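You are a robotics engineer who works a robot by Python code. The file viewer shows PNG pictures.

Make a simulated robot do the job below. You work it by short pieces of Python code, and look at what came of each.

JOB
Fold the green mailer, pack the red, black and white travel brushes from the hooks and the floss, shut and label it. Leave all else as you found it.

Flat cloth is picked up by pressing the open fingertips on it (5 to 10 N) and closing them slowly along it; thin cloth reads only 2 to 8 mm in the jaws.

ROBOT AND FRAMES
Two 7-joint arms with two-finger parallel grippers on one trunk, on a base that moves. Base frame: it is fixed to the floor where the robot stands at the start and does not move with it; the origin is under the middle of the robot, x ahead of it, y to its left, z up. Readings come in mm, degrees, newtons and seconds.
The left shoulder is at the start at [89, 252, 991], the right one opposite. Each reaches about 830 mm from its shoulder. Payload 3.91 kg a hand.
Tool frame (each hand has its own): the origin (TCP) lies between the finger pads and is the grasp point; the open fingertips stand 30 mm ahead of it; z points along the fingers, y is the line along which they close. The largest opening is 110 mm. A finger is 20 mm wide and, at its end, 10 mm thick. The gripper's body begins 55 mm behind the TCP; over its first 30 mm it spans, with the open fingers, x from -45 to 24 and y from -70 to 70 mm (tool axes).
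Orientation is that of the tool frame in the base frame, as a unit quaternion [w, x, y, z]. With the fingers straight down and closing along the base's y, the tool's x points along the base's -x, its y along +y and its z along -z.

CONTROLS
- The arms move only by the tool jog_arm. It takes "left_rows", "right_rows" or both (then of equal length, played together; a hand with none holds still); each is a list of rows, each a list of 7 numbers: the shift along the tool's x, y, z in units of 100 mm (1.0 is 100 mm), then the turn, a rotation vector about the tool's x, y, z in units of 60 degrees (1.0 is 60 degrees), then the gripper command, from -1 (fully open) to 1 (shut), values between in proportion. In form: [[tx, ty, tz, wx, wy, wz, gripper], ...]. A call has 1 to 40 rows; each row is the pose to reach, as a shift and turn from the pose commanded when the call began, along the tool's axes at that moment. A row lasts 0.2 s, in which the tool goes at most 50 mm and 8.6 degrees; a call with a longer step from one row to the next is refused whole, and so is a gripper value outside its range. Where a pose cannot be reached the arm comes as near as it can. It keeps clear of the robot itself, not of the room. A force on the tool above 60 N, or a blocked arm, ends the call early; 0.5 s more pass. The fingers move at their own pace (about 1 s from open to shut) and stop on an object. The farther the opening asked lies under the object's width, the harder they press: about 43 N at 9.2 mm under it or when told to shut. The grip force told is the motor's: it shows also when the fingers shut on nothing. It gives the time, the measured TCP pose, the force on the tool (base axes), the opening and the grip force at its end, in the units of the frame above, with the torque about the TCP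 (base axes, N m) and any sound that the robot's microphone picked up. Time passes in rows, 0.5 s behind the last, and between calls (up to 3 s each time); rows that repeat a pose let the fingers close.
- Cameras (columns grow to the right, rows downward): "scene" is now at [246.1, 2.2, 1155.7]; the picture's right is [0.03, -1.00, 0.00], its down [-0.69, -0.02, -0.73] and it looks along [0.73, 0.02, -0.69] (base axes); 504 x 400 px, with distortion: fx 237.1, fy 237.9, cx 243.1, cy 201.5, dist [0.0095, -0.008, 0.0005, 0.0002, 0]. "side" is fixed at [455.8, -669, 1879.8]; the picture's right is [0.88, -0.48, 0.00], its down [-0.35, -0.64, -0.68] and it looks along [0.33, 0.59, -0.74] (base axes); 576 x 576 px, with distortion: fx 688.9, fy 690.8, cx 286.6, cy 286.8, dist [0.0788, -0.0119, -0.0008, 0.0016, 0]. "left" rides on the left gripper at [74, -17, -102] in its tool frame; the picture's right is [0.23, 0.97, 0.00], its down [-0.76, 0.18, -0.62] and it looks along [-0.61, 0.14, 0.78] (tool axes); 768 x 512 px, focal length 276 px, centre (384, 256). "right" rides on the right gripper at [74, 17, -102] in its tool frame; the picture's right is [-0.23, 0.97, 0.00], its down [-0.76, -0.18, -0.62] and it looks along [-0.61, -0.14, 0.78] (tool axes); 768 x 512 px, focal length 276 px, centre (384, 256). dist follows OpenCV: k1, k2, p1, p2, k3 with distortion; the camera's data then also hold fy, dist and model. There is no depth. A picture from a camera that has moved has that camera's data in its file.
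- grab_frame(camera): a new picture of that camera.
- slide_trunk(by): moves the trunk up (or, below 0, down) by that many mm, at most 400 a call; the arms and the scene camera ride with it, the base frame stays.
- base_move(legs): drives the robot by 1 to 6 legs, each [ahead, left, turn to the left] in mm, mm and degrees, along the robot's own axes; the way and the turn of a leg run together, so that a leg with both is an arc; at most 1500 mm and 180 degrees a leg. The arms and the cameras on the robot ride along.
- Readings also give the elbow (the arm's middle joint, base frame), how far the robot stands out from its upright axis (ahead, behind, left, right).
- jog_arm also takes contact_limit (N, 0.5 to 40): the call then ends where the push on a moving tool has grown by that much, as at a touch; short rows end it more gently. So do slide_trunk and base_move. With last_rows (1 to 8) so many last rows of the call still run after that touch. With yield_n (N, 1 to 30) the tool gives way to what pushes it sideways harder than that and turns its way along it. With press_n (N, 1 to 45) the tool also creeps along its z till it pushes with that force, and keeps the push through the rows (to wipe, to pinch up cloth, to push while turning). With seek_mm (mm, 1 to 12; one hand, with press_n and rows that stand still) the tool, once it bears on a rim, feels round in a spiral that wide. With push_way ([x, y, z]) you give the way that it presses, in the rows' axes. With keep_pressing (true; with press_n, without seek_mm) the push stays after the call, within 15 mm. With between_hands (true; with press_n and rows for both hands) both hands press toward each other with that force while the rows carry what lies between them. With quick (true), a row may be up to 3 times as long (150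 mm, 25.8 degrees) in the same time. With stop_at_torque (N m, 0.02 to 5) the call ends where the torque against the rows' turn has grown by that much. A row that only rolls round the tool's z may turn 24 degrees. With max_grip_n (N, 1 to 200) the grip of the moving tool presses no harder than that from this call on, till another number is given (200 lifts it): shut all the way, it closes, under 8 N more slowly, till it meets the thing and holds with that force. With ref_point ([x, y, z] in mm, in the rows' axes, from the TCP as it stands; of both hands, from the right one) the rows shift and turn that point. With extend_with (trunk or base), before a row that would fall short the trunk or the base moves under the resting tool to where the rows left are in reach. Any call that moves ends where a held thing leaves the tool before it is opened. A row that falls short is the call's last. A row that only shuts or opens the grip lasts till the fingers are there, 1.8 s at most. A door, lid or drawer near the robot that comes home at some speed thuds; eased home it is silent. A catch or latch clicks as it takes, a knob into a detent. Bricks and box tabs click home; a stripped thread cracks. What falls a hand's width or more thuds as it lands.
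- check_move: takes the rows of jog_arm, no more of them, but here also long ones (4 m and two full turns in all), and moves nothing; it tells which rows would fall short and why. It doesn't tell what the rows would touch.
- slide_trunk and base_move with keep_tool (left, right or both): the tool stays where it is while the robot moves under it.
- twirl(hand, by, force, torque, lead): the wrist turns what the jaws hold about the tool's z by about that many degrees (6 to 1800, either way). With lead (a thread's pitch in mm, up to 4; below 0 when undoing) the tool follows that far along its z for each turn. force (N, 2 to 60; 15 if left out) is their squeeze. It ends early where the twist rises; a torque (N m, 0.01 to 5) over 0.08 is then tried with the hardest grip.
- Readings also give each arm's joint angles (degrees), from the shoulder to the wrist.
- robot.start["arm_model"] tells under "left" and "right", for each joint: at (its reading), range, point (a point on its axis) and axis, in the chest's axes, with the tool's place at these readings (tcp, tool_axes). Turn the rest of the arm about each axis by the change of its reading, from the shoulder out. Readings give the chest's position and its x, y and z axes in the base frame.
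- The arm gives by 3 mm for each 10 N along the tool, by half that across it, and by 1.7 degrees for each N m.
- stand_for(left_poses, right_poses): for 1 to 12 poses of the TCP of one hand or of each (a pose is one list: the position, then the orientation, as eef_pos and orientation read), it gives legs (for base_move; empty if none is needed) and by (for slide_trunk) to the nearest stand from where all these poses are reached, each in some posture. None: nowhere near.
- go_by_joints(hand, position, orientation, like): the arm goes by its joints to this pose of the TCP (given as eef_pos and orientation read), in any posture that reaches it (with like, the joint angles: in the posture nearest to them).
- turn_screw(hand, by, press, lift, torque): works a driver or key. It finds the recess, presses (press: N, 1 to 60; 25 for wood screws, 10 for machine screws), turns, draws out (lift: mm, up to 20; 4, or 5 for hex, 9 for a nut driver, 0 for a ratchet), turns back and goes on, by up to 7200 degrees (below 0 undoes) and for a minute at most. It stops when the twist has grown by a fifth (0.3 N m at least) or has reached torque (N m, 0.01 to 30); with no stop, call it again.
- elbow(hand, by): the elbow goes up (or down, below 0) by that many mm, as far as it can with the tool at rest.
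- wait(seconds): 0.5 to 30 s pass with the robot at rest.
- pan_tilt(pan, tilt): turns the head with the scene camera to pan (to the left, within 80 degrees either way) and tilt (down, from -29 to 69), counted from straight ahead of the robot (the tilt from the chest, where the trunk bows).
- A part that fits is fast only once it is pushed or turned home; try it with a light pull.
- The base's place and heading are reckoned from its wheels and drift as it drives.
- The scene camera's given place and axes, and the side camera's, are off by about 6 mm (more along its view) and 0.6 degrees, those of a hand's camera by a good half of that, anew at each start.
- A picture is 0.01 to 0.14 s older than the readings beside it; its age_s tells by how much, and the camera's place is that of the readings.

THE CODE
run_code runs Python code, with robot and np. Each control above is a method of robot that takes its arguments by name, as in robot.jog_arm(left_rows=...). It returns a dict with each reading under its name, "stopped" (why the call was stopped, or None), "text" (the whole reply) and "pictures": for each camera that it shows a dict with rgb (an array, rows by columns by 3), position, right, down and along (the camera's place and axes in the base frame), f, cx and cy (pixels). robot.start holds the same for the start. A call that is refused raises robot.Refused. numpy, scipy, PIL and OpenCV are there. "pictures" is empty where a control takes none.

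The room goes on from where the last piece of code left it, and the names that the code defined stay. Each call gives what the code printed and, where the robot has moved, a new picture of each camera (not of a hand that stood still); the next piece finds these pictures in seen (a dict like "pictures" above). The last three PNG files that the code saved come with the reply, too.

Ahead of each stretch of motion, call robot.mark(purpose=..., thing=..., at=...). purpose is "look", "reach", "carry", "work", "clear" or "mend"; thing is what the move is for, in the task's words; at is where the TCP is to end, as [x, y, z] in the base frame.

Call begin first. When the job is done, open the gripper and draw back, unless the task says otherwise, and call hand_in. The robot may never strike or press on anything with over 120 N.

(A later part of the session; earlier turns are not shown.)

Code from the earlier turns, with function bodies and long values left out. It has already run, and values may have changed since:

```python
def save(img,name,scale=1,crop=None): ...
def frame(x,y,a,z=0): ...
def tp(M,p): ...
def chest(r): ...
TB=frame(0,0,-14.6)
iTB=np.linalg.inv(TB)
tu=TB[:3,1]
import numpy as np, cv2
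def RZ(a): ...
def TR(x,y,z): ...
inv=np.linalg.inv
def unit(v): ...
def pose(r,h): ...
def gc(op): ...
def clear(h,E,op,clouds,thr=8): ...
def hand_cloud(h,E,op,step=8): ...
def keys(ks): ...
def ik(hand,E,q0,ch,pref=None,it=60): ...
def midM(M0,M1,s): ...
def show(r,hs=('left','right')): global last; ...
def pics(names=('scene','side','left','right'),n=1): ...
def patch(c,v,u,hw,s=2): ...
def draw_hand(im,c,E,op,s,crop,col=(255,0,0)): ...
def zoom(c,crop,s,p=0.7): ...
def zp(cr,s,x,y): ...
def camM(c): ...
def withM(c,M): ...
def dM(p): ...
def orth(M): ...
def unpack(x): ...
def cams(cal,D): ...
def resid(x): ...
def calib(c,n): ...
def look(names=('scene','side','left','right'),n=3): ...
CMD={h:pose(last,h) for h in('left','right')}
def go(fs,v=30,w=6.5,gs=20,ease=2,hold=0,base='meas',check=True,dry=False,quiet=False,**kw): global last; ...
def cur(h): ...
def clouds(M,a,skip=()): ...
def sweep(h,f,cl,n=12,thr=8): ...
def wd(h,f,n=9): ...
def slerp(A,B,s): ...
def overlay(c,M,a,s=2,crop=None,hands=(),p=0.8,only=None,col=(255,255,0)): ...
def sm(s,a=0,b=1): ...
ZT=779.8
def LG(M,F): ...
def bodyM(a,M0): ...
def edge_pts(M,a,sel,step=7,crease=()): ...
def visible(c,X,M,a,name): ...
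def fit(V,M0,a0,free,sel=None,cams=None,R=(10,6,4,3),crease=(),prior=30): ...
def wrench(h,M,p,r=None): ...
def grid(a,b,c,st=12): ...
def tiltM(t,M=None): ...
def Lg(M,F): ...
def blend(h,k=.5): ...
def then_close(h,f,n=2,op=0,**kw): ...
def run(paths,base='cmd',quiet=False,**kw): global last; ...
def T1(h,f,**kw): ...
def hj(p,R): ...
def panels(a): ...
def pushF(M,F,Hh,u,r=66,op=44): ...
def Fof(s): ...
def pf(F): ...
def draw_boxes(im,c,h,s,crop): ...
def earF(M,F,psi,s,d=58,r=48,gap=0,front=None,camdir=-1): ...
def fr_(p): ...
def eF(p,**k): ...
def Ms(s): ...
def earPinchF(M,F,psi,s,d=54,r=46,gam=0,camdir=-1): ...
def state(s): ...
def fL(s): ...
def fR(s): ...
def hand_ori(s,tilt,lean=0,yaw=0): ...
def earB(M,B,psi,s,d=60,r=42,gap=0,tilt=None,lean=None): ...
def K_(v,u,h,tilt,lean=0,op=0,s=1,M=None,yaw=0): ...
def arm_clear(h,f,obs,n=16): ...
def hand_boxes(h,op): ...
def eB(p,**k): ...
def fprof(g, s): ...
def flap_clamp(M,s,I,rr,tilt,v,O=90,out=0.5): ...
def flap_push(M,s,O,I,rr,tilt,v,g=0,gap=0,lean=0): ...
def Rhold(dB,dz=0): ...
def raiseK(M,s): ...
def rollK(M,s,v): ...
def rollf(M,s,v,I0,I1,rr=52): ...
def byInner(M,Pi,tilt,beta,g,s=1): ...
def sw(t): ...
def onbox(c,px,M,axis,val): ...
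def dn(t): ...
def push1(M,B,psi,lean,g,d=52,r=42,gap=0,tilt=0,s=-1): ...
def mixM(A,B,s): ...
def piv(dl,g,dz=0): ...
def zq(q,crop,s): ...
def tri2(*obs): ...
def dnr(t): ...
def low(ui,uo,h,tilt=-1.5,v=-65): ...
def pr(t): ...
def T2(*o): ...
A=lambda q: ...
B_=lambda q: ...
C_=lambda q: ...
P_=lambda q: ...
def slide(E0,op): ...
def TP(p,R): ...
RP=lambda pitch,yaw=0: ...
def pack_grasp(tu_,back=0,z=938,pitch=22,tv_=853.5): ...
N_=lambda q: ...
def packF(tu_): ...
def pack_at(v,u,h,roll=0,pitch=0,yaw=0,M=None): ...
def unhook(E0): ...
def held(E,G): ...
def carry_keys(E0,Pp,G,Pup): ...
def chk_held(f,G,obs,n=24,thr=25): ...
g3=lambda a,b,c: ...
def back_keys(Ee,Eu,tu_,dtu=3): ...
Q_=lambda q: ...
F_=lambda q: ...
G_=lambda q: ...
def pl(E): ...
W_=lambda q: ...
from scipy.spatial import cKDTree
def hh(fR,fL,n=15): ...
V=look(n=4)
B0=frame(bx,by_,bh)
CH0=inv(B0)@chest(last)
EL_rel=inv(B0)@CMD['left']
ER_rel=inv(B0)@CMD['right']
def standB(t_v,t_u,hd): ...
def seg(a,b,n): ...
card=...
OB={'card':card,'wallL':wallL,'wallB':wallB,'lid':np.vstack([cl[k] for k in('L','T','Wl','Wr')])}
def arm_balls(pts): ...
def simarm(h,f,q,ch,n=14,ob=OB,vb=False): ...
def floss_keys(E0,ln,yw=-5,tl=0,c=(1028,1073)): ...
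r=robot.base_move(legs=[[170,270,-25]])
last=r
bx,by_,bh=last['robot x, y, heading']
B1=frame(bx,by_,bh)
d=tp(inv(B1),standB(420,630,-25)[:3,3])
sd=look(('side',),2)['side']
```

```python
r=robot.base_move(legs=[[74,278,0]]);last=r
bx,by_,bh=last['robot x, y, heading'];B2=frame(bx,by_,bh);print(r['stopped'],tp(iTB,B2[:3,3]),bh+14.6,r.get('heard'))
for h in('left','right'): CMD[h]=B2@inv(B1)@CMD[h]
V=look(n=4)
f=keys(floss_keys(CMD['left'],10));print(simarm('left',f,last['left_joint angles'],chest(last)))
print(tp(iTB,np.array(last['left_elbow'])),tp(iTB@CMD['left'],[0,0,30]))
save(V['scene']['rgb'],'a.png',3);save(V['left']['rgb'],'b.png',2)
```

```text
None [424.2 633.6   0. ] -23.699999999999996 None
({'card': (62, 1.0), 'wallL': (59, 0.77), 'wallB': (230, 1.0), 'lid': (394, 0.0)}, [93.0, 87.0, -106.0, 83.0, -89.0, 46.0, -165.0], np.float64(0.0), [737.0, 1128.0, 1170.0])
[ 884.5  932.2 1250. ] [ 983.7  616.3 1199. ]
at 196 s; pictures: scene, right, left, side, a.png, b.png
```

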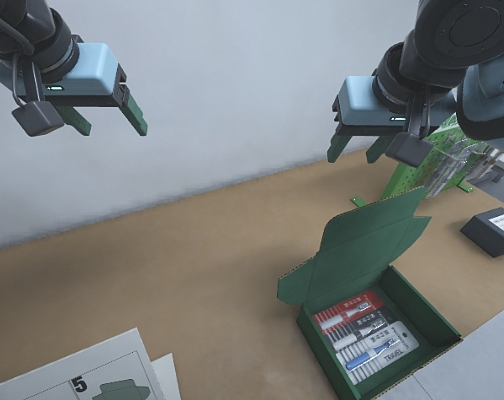

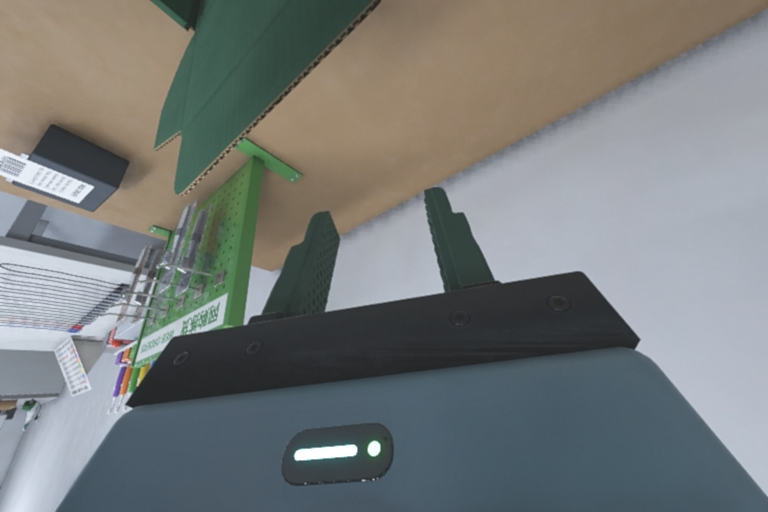

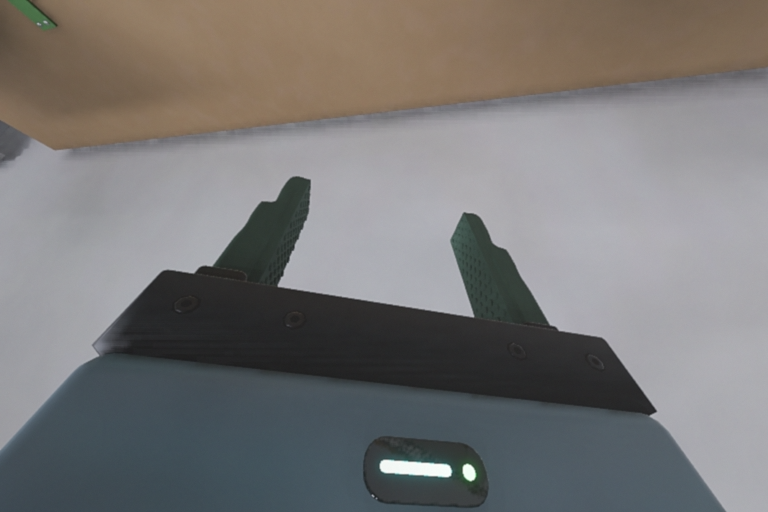

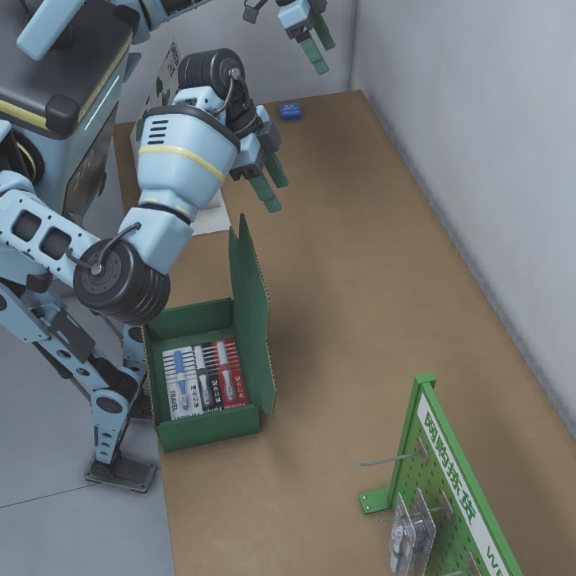

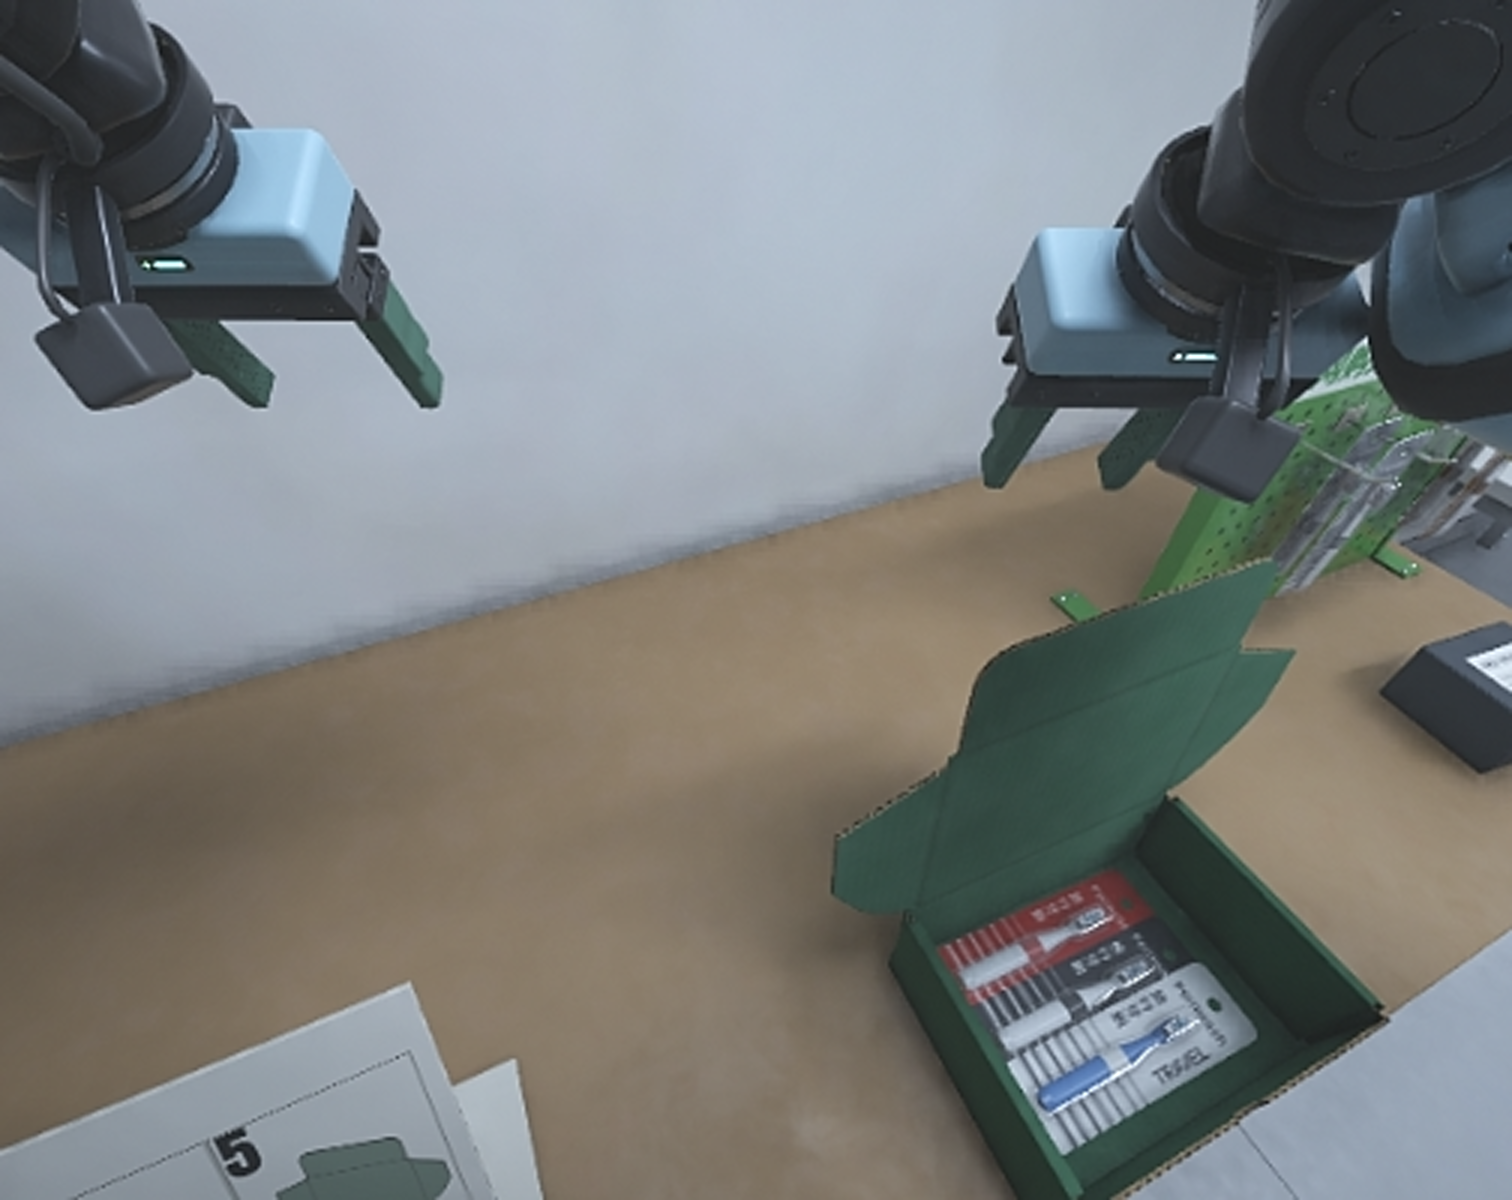

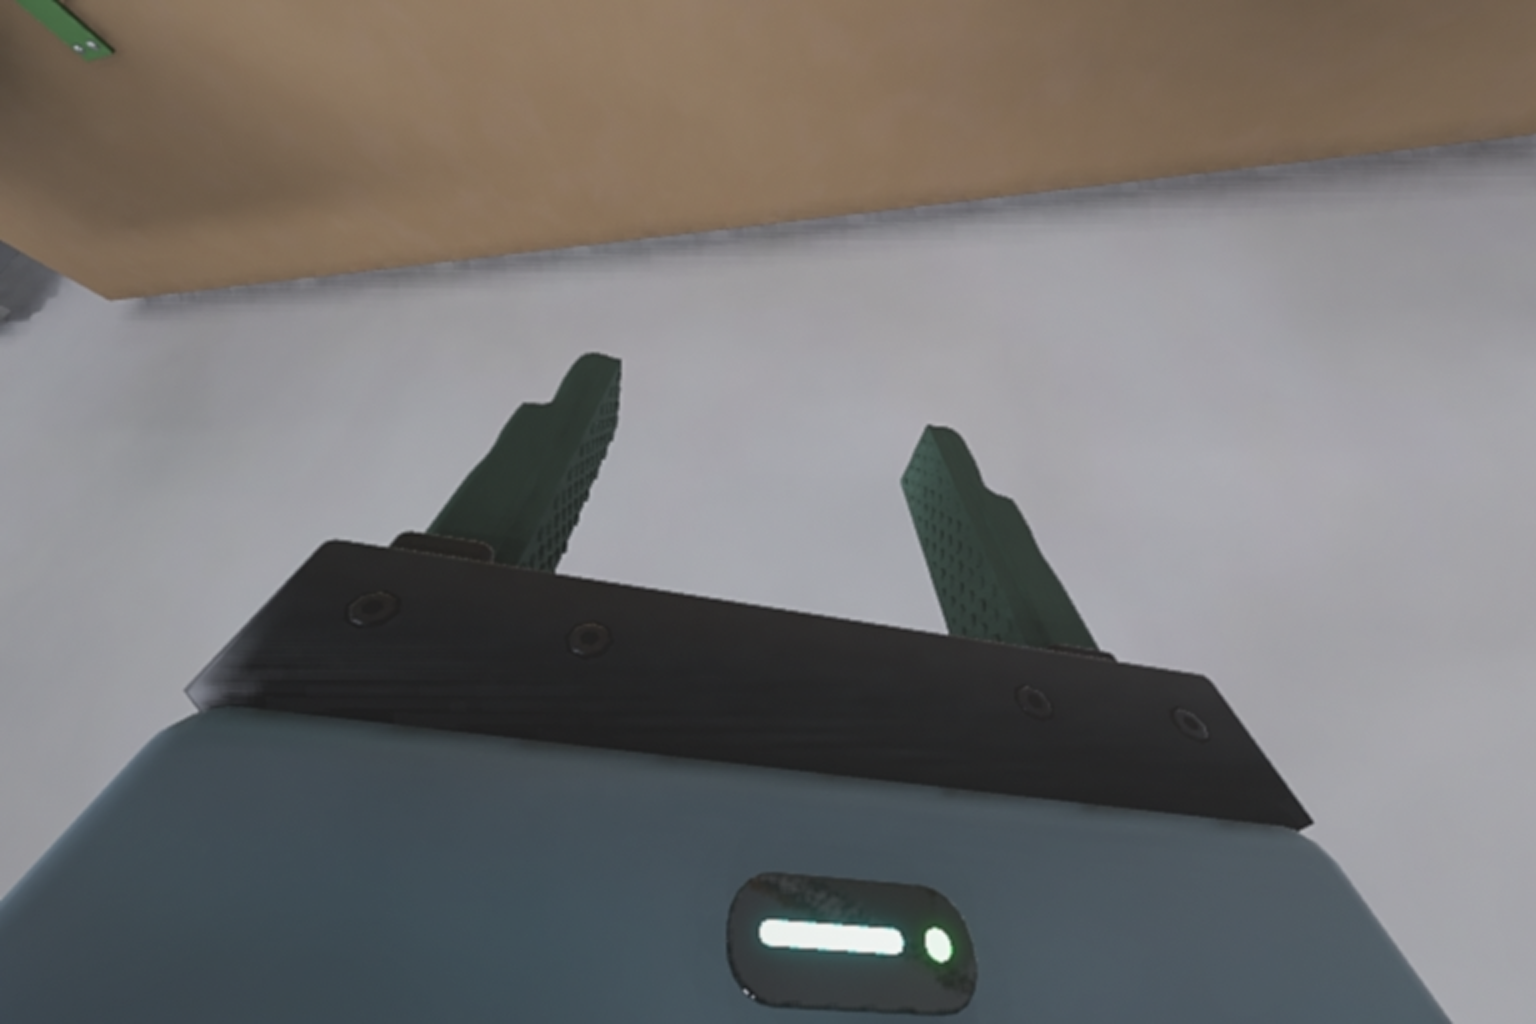

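```python
print('card corner',onbox(V['scene'],zq((410,983),(0,0),3),TB,2,1043).round(0),onbox(V['scene'],zq((516,1060),(0,0),3),TB,2,ZT).round(0))
kk=floss_keys(CMD['left'],10)
Em=TP([1015,985,935],hand_ori(1,0,13,-7))
f=keys([kk[0],(TP([1005,810,1080],hand_ori(1,0,21,-14)),82),(Em,82)])
print(simarm('left',f,last['left_joint angles'],chest(last)));sweep('left',f,OB,n=10,thr=60)
r=go({'left':f},v=40,w=6,gs=20,ease=2)
def armnow(h):
    q,e1,e2,pts=ik(h,pose(last,h),last[h+'_joint angles'],chest(last),it=3)
    return {k:round(min(np.linalg.norm(X-c,axis=1).min()-r_ for c,r_ in arm_balls(pts))) for k,X in OB.items()},tp(iTB,np.array(last[h+'_elbow'])).round(0)
print(armnow('left'))
V=look(n=4);save(V['left']['rgb'],'b.png',2)
```

```text
card corner [ 736.  647. 1043.] [775. 646. 780.]
({'card': (91, 0.69), 'wallL': (61, 1.0), 'wallB': (254, 1.0), 'lid': (394, 0.0)}, [107.0, 95.0, -94.0, 107.0, -99.0, 71.0, -149.0], np.float64(0.0), [702.0, 1146.0, 1190.0])
left 14 rows; off target (tool) [ 2.4 -5.7 -1.7] [ 0.1 -0.1  0.3] q [  88.   95.  -77.  109.  -98.   70. -148.]
   time: 199.7
   left_eef_pos: [1219.6, 695.5, 965.3]
   left_orientation: [0.112, 0.189, 0.975, -0.022]
   left_wrist_force: [0.6, 0.6, -0.6]
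   left_torque: [-0.01, 0.02, -0.04]
   left_finger_gap: 82.0
   left_finger_force: 0.1
({'card': 98, 'wallL': 62, 'wallB': 258, 'lid': 409}, array([ 706., 1146., 1198.]))
at 200 s; pictures: scene, left, side, b.png
```

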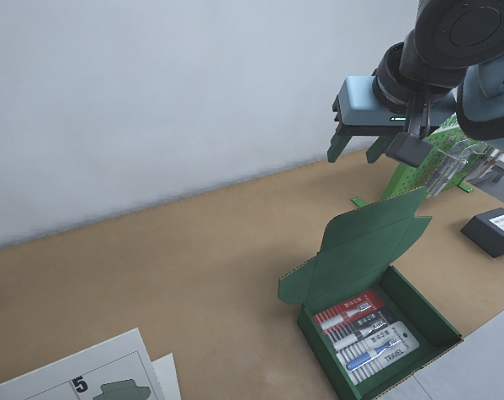

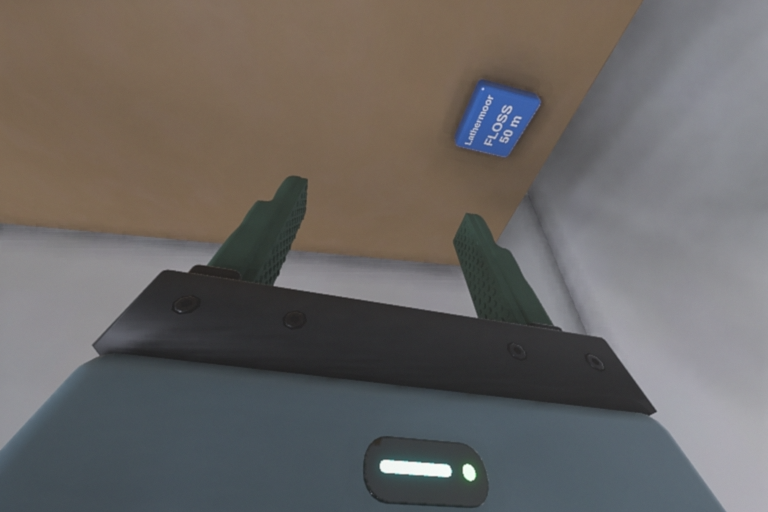

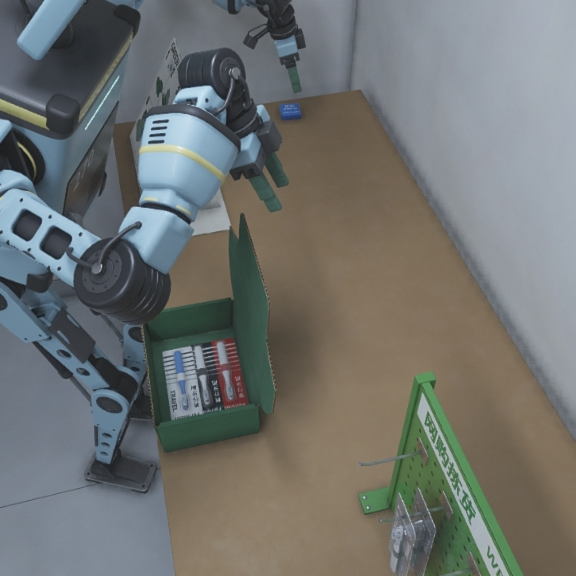

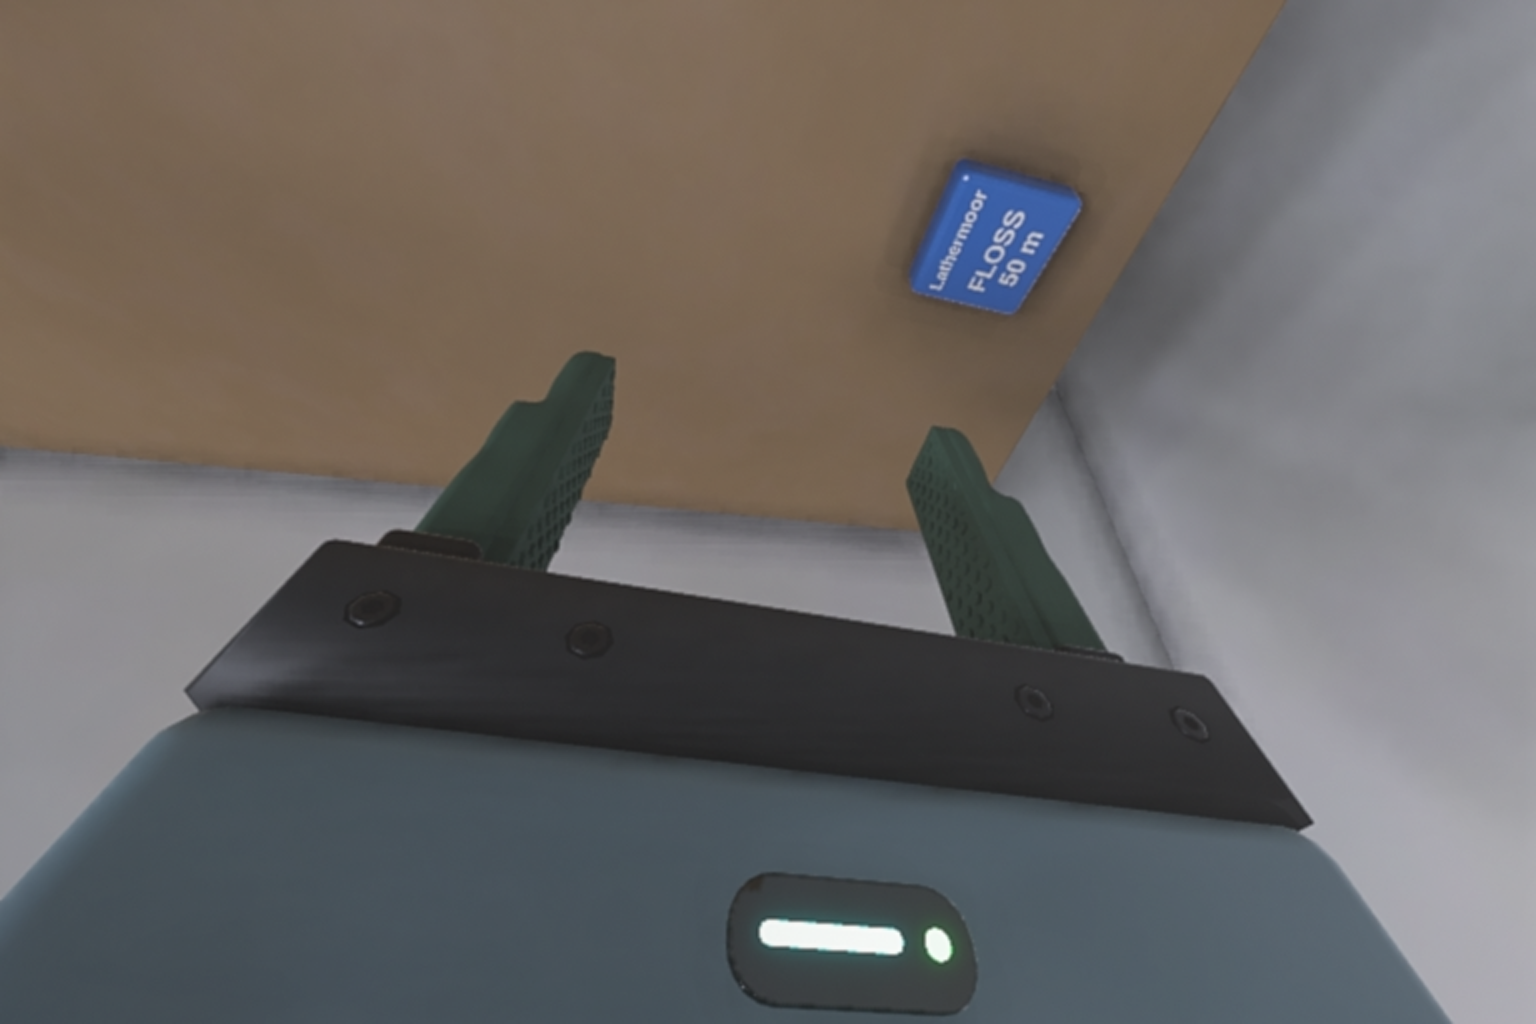

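```python
c=V['left'];Z2=lambda q:zq(q,(0,0),2)
C4=np.array([onbox(c,Z2(q),TB,2,ZT+16) for q in[(964,164),(1086,197),(1013,317),(918,294)]]);print(C4.round(1),C4.mean(0))
print('bottom',[onbox(c,Z2(q),TB,2,ZT).round(1).tolist() for q in[(955,158),(908,288)]],'table left edge',[onbox(c,Z2(q),TB,2,ZT).round(0).tolist() for q in[(1283,0),(1000,478)]])
e=(C4[2]-C4[1]+C4[3]-C4[0])/2;yw=np.degrees(np.arctan2(e[1],e[0]));e2=(C4[1]-C4[0]+C4[2]-C4[3])/2;print(yw,np.degrees(np.arctan2(e2[1],e2[0]))-90,np.linalg.norm(e),np.linalg.norm(e2))
cf=C4.mean(0);Rf=hand_ori(1,0,9,-4.5)
Ef=TP([cf[0]+1,cf[1],786],Rf)
comp=TR(*(np.array(tu)*4))
f=keys([(CMD['left'],82),(comp@TP([cf[0]-6,cf[1]-14,860],Rf),84),(comp@TP([cf[0]-1,cf[1],818],Rf),84)])
print(simarm('left',keys([(CMD['left'],82),f(1),(Ef,80)]),last['left_joint angles'],chest(last)))
r=go({'left':f},v=30,w=6,gs=20,ease=2)
print(armnow('left'),tp(iTB@pose(last,'left'),[0,0,30]))
V=look(n=2);c=V['left'];save(c['rgb'],'b.png',2)
```

```text
[[ 989.9 1047.3  795.8]
 [ 996.2 1100.9  795.8]
 [1052.2 1095.4  795.8]
 [1046.1 1046.1  795.8]] [1021.1 1072.4  795.8]
bottom [[993.3, 1047.4, 779.8], [1052.3, 1044.8, 779.8]] table left edge [[934.0, 1141.0, 780.0], [1181.0, 1148.0, 780.0]]
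-3.441279444988127 -6.814994419914086 56.20363441263606 51.81644894422843
({'card': (60, 1.0), 'wallL': (59, 0.23), 'wallB': (232, 1.0), 'lid': (409, 0.0)}, [77.0, 88.0, -90.0, 83.0, -90.0, 48.0, -164.0], np.float64(0.0), [733.0, 1129.0, 1169.0])
left 8 rows; off target (tool) [ 1.1 -4.6 -0.6] [ 0.2 -0.1  0.4] q [  77.   91.  -86.   88.  -91.   52. -164.]
   time: 201.9
   left_eef_pos: [1251.4, 782.1, 848.0]
   left_orientation: [0.078, 0.169, 0.982, -0.015]
   left_wrist_force: [0.4, 0.5, 0.8]
   left_torque: [0.0, -0.03, -0.03]
   left_finger_gap: 84.4
   left_finger_force: 0.1
({'card': 71, 'wallL': 70, 'wallB': 236, 'lid': 409}, array([ 720., 1141., 1181.])) [1018.6 1071.8  818.4]
at 202 s; pictures: scene, left, side, b.png
```

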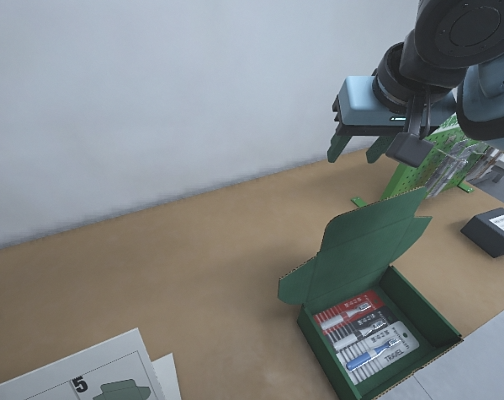

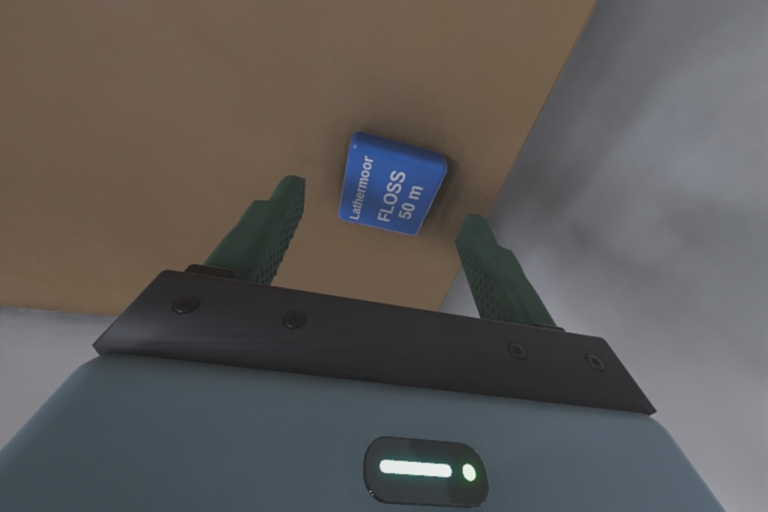

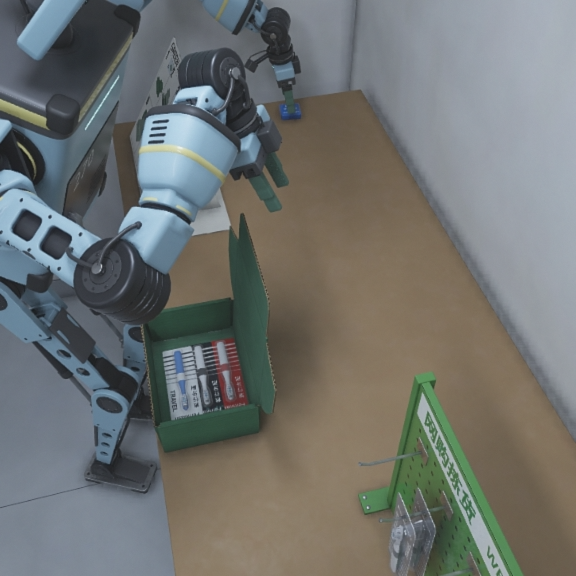

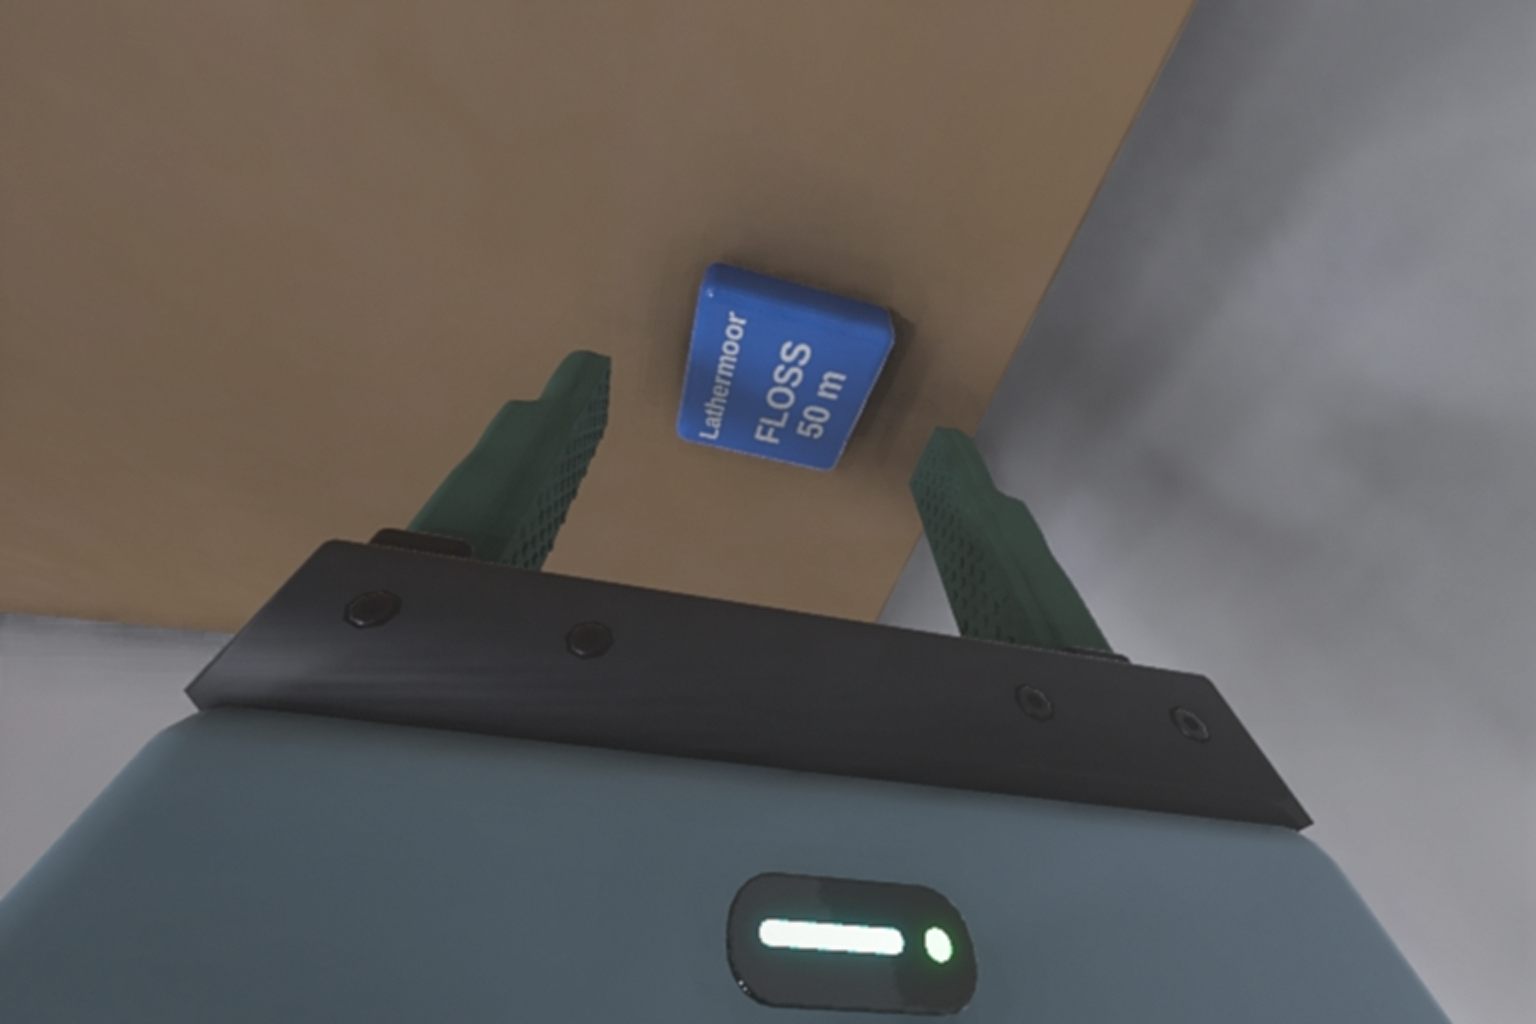

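```python
C5=np.array([onbox(c,Z2(q),TB,2,ZT+16) for q in[(703,283),(897,330),(833,472),(675,438)]]);print(C5.round(1),C5.mean(0))
cf=C5.mean(0);off=tp(iTB@CMD['left'],[0,0,30])-tp(iTB@pose(last,'left'),[0,0,30]);print(off)
Ef=TP([cf[0]+off[0],cf[1]+off[1],785.5],Rf)
pth=T1('left',keys([(CMD['left'],84),(Ef,74)]),v=14,w=5,gs=20,ease=2)+[(Ef,0)]*3
robot.mark(purpose='reach',thing='floss',at=Ef[:3,3].tolist())
r=run({'left':pth},max_grip_n=18)
print(tp(iTB@pose(last,'left'),[0,0,30]),armnow('left'))
assert 46<last['left_finger_gap']<60
Ecar=B2@EL_rel@TR(0,0,0);Ecar=TP([930,690,1135],hand_ori(1,0,22,-22))
f=keys([(CMD['left'],0),(TR(0,0,45)@TP([cf[0]-2,cf[1]-4,786],Rf),0),(TP([1012,985,940],hand_ori(1,0,13,-7)),0),(TP([985,815,1085],hand_ori(1,0,19,-15)),0),(Ecar,0)])
print(simarm('left',f,last['left_joint angles'],chest(last)));sweep('left',f,OB,n=10,thr=70)
print(cKDTree(hand_cloud('right',pose(last,'right'),50)).query(hand_cloud('left',Ecar,55))[0].min())
go({'left':f},v=40,w=6,dry=True);
```

```text
[[ 991.2 1049.4  795.8]
 [ 996.  1101.7  795.8]
 [1049.7 1096.4  795.8]
 [1043.8 1043.1  795.8]] [1020.2 1072.7  795.8]
[ 1.5  4.6 -0.4]
left 8 rows; off target (tool) [ 2.4 -4.6 -0.9] [0.3 0.  0.4] q [  74.   88.  -87.   84.  -90.   48. -164.]
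   time: 205.3
   left_eef_pos: [1251.9, 783.0, 815.6]
   left_orientation: [0.077, 0.169, 0.983, -0.015]
   left_wrist_force: [-1.0, -0.8, -0.2]
   left_mean force: [-0.25, -0.36, -0.12]
   left_torque: [-0.01, -0.02, -0.02]
   left_finger_gap: 54.2
   left_finger_force: 16.5
[1018.8 1072.8  786. ] ({'card': 60, 'wallL': 77, 'wallB': 236, 'lid': 409}, array([ 728., 1129., 1169.]))
({'card': (60, 0.0), 'wallL': (60, 0.31), 'wallB': (233, 0.0), 'lid': (403, 1.0)}, [120.0, 59.0, -71.0, 126.0, -91.0, 101.0, -112.0], np.float64(0.0), [851.0, 1011.0, 1233.0])
300.7160763429711
16 rows; every row is in reach
at 205 s; pictures: scene, left, side
```

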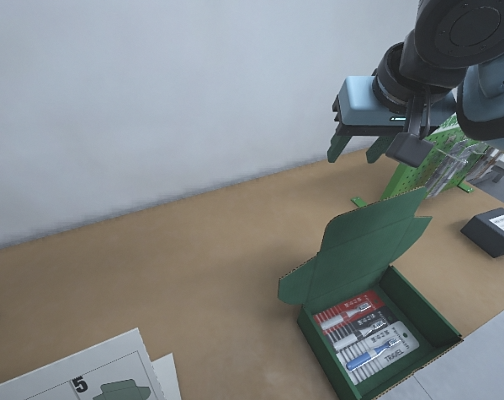

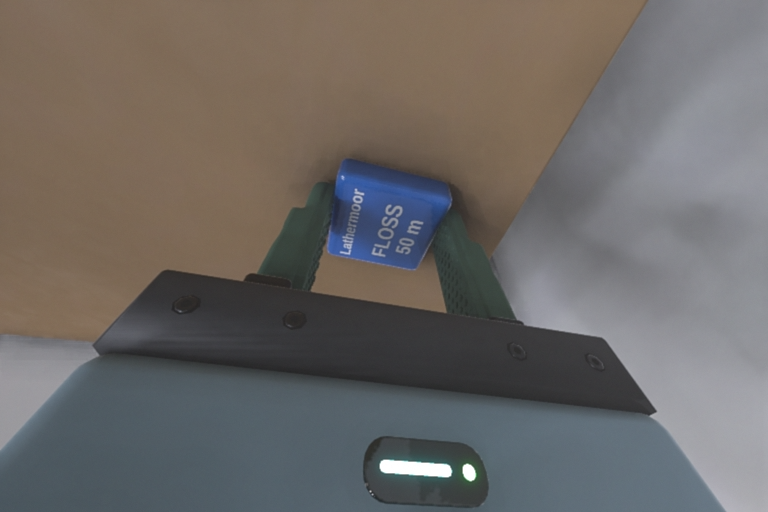

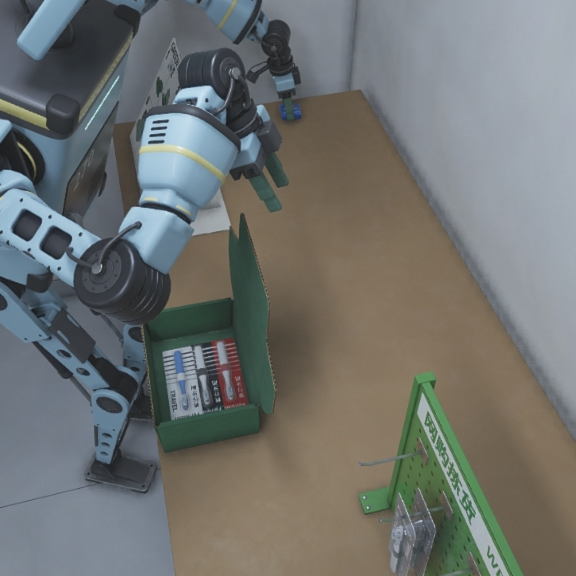

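```python
robot.mark(purpose='carry',thing='floss',at=tp(TB,[640,240,830]).tolist())
r=go({'left':f},v=40,w=6,gs=20,ease=2)
assert 46<last['left_finger_gap']<60
print(armnow('left'))
bx,by_,bh=last['robot x, y, heading'];B2=frame(bx,by_,bh)
def arc_to(Bn,Bt):
    D=inv(Bn)@Bt;th=np.arctan2(D[1,0],D[0,0]);k=1 if abs(th)<1e-3 else (th/2)/np.sin(th/2)
    d=RZ(-np.degrees(th)/2)@D[:3,3]*k;return [float(d[0]),float(d[1]),float(np.degrees(th))]
leg=arc_to(B2,standB(138,236,0.6));print(leg)
r=robot.base_move(legs=[leg]);last=r
bx,by_,bh=last['robot x, y, heading'];B3=frame(bx,by_,bh);print(r['stopped'],tp(iTB,B3[:3,3]),bh+14.6,r.get('heard'),last['left_finger_gap'])
for h in('left','right'): CMD[h]=B3@inv(B2)@CMD[h]
V=look(n=4)
save(V['scene']['rgb'],'a.png',3)
```

```text
left 16 rows; off target (tool) [ 74.6 254.4 128.9] [ -4.3   7.  -12.4] q [  85.   94.  -64.  115.  -98.   78. -142.]
   time: 207.5
   left_eef_pos: [1199.8, 656.7, 1015.4]
   left_orientation: [0.128, 0.202, 0.971, -0.025]
   left_wrist_force: [-1.1, 0.4, -0.6]
   left_torque: [-0.01, 0.03, 0.02]
   left_finger_gap: 30.7
   left_finger_force: 0.0
   stopped in row 9 (left hand): the held thing left the tool; the commanded pose is now the measured one
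Traceback (most recent call last):
  File "code114", line 3, in <module>
    assert 46<last['left_finger_gap']<60
           ^^^^^^^^^^^^^^^^^^^^^^^^^^^^^
AssertionError
at 208 s; pictures: scene, left, side
```

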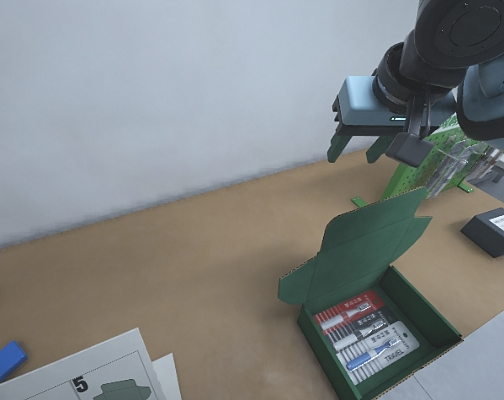

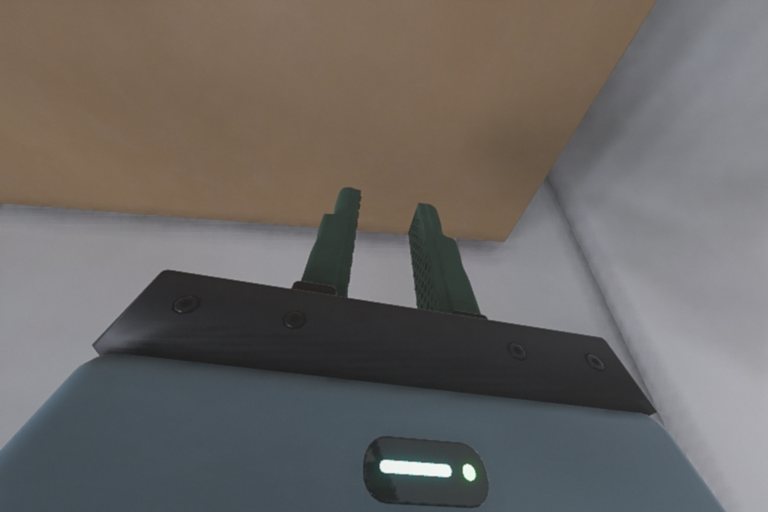

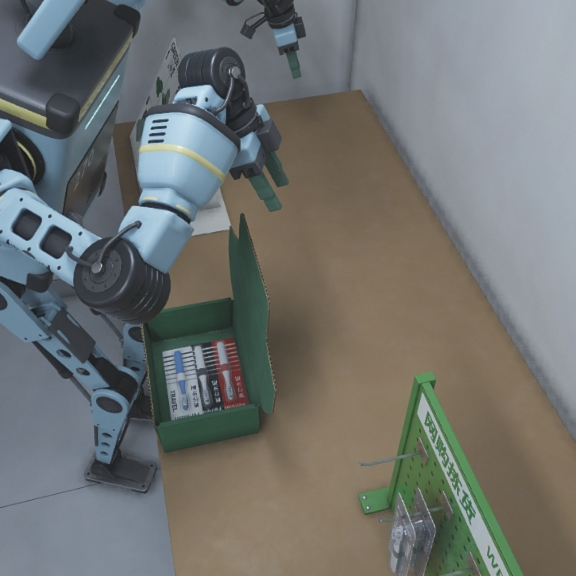

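```python
print(r['text'][-900:])
Vg=seen
V=look(n=5)
save(zoom(V['scene'],(0,310,200,400),7,p=.8),'a.png')
print([onbox(V['scene'],q,TB,2,ZT+15).round(0).tolist() for q in[(17,341),(27,355),(0,380),(0,348)]])
save(zoom(V['side'],(90,20,400,250),4,p=.8),'b.png')
print(tp(iTB@pose(last,'left'),[0,0,30]))
print('card corner',onbox(V['scene'],zq((410,983),(0,0),3),TB,2,1043).round(0))
```

```text
inger_gap: 30.7
left_finger_force: 0.0
left_joint angles: [84.7, 93.7, -64.1, 115.2, -97.8, 77.5, -142.2]
left_elbow: [977.6, 926.5, 1200.5]
right_eef_pos: [843.7, 78.2, 1196.0]
right_orientation: [0.207, 0.323, 0.921, -0.071]
right_wrist_force: [-0.9, -0.2, -0.1]
right_torque: [0.0, 0.02, 0.0]
right_finger_gap: 50.4
right_finger_force: 0.0
right_joint angles: [111.8, 35.0, -59.0, 112.9, 77.4, -112.3, 70.4]
right_elbow: [566.0, -33.6, 1216.5]
left joints allow a turn about the tool's z of: [30.0, -310.0]
trunk travel left (down, up): [-450.0, 64.0]
robot x, y, heading: [570.5, 506.5, -38.3]
stands out: [503.0, 280.0, 650.0, 496.0]
chest position: [588.9, 487.8, 1198.7]
chest axes: [[0.733, -0.5825, -0.3513], [0.622, 0.783, -0.0006], [0.2754, -0.2181, 0.9363]]
head pan, tilt: [1.5, 43.3]
stopped in row 9 (left hand): the held thing left the tool; the commanded pose is now the measured one
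[[925.0, 952.0, 795.0], [886.0, 927.0, 795.0], [856.0, 969.0, 795.0], [923.0, 984.0, 795.0]]
[1003.2  936.8  986.4]
card corner [ 736.  648. 1043.]
at 209 s; pictures: a.png, b.png
```

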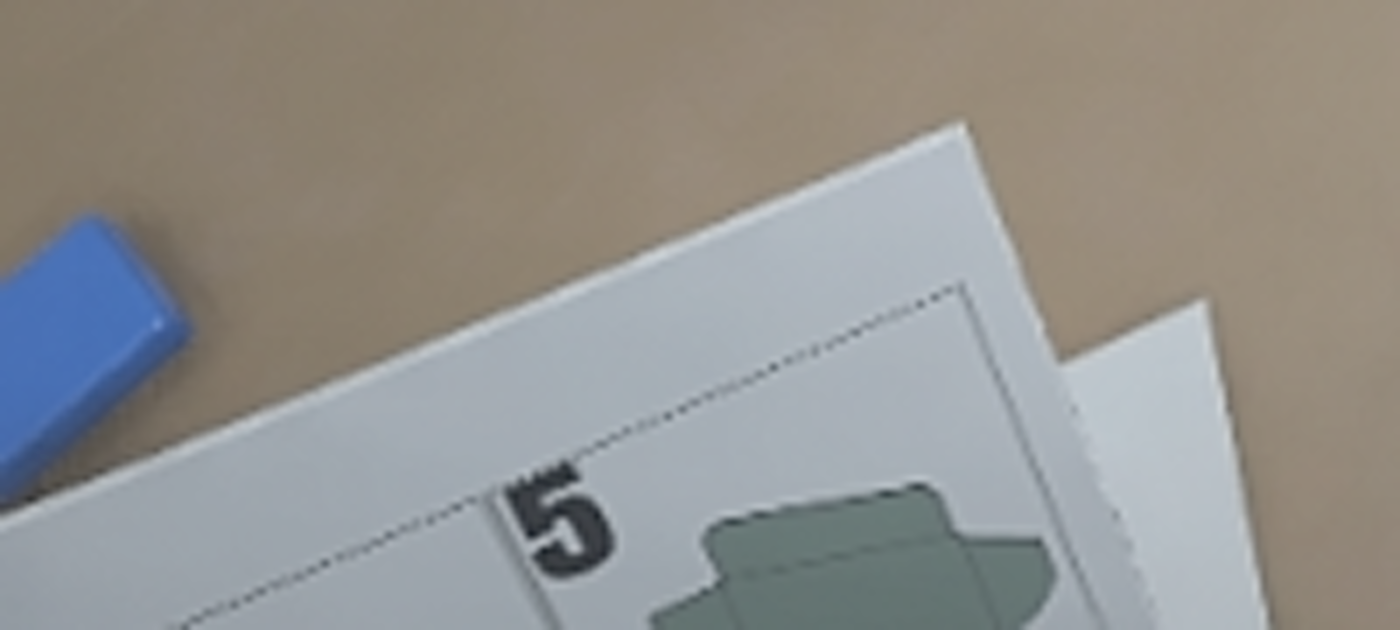

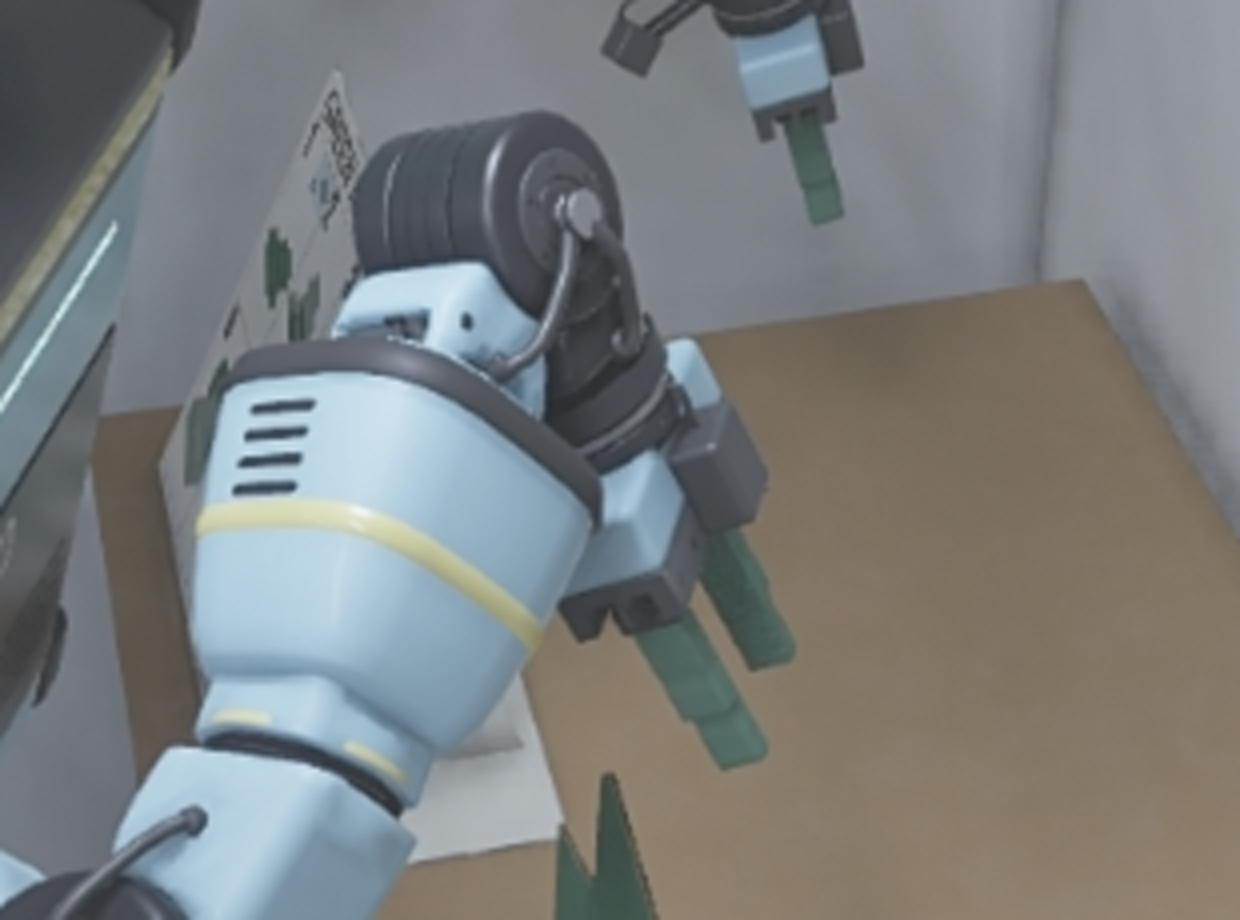

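```python
S7=lambda q:zq(q,(0,310),7)
Pq=np.array([onbox(V['scene'],S7(q),TB,2,ZT+15) for q in[(92,205),(172,322),(0,285),(0,462)]]);print(Pq.round(0))
e1=unit(Pq[0]-Pq[1]);e2=unit((Pq[2]-Pq[0])/np.linalg.norm(Pq[2]-Pq[0])+(Pq[3]-Pq[1])/np.linalg.norm(Pq[3]-Pq[1]));print(np.degrees(np.arctan2(e1[1],e1[0])),np.degrees(np.arctan2(e2[1],e2[0])),np.linalg.norm(Pq[0]-Pq[1]))
cf=(Pq[0]+Pq[1])/2+e2*27.5;print(cf)
a_=(np.degrees(np.arctan2(e1[1],e1[0]))+np.degrees(np.arctan2(e2[1],e2[0]))-90)/2
CMD['left']=pose(last,'left')
for yw_,ln in[(a_-90,0),(a_-90,-8),(a_-90,8),(a_,0),(a_,-10)]:
    R=hand_ori(1,0,ln,yw_)
    f=keys([(CMD['left'],31),(TP([cf[0]+15,cf[1],860],R),84),(TP([cf[0],cf[1],782],R),84)])
    print(round(yw_),ln,simarm('left',f,last['left_joint angles'],chest(last)),clear('left',f(1)[0],84,{'card':card},80))
```

```text
[[934. 962. 795.]
 [887. 932. 795.]
 [919. 983. 795.]
 [865. 971. 795.]]
32.506075587886976 122.87658492692411 55.9514480210263
[895.5 970.3 794.8]
-57 0 ({'card': (28, 1.0), 'wallL': (55, 0.38), 'wallB': (273, 0.0), 'lid': (411, 0.0)}, [37.0, 93.0, -55.0, 114.0, -105.0, 54.0, -172.0], np.float64(0.0), [718.0, 1141.0, 1188.0]) [('f-', 'card', 66.4), ('F-', 'card', 65.2), ('c-', 'card', 71.4), ('body', 'card', 65.6), ('cam', 'card', 50.7), ('br', 'card', 78.7)]
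-57 -8 ({'card': (32, 1.0), 'wallL': (62, 0.15), 'wallB': (273, 0.0), 'lid': (411, 0.0)}, [62.0, 88.0, -76.0, 112.0, -107.0, 67.0, -172.0], np.float64(0.0), [731.0, 1133.0, 1164.0]) [('f-', 'card', 66.5), ('F-', 'card', 66.8), ('c-', 'card', 76.7), ('body', 'card', 72.5), ('cam', 'card', 62.2)]
-57 8 ({'card': (22, 1.0), 'wallL': (49, 0.46), 'wallB': (273, 0.0), 'lid': (411, 0.0)}, [29.0, 98.0, -53.0, 114.0, -101.0, 39.0, -172.0], np.float64(0.0), [714.0, 1142.0, 1216.0]) [('f-', 'card', 66.3), ('F-', 'card', 63.8), ('c-', 'card', 66.1), ('body', 'card', 58.8), ('fl', 'card', 75.2), ('cam', 'card', 39.5), ('br', 'card', 66.8), ('wr', 'card', 73.8)]
33 0 ({'card': (25, 1.0), 'wallL': (55, 0.46), 'wallB': (273, 0.0), 'lid': (411, 0.0)}, [69.0, 92.0, -85.0, 114.0, -105.0, 56.0, -97.0], np.float64(0.0), [714.0, 1143.0, 1182.0]) [('f+', 'card', 79.1), ('F+', 'card', 79.0), ('body', 'card', 76.6), ('cam', 'card', 51.9)]
33 -10 ({'card': (36, 1.0), 'wallL': (60, 0.62), 'wallB': (268, 0.38), 'lid': (411, 0.0)}, [69.0, 90.0, -84.0, 106.0, -89.0, 59.0, -111.0], np.float64(0.0), [722.0, 1138.0, 1175.0]) [('f+', 'card', 79.2), ('cam', 'card', 73.4)]
at 209 s; pictures: none, as the robot has not moved
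```

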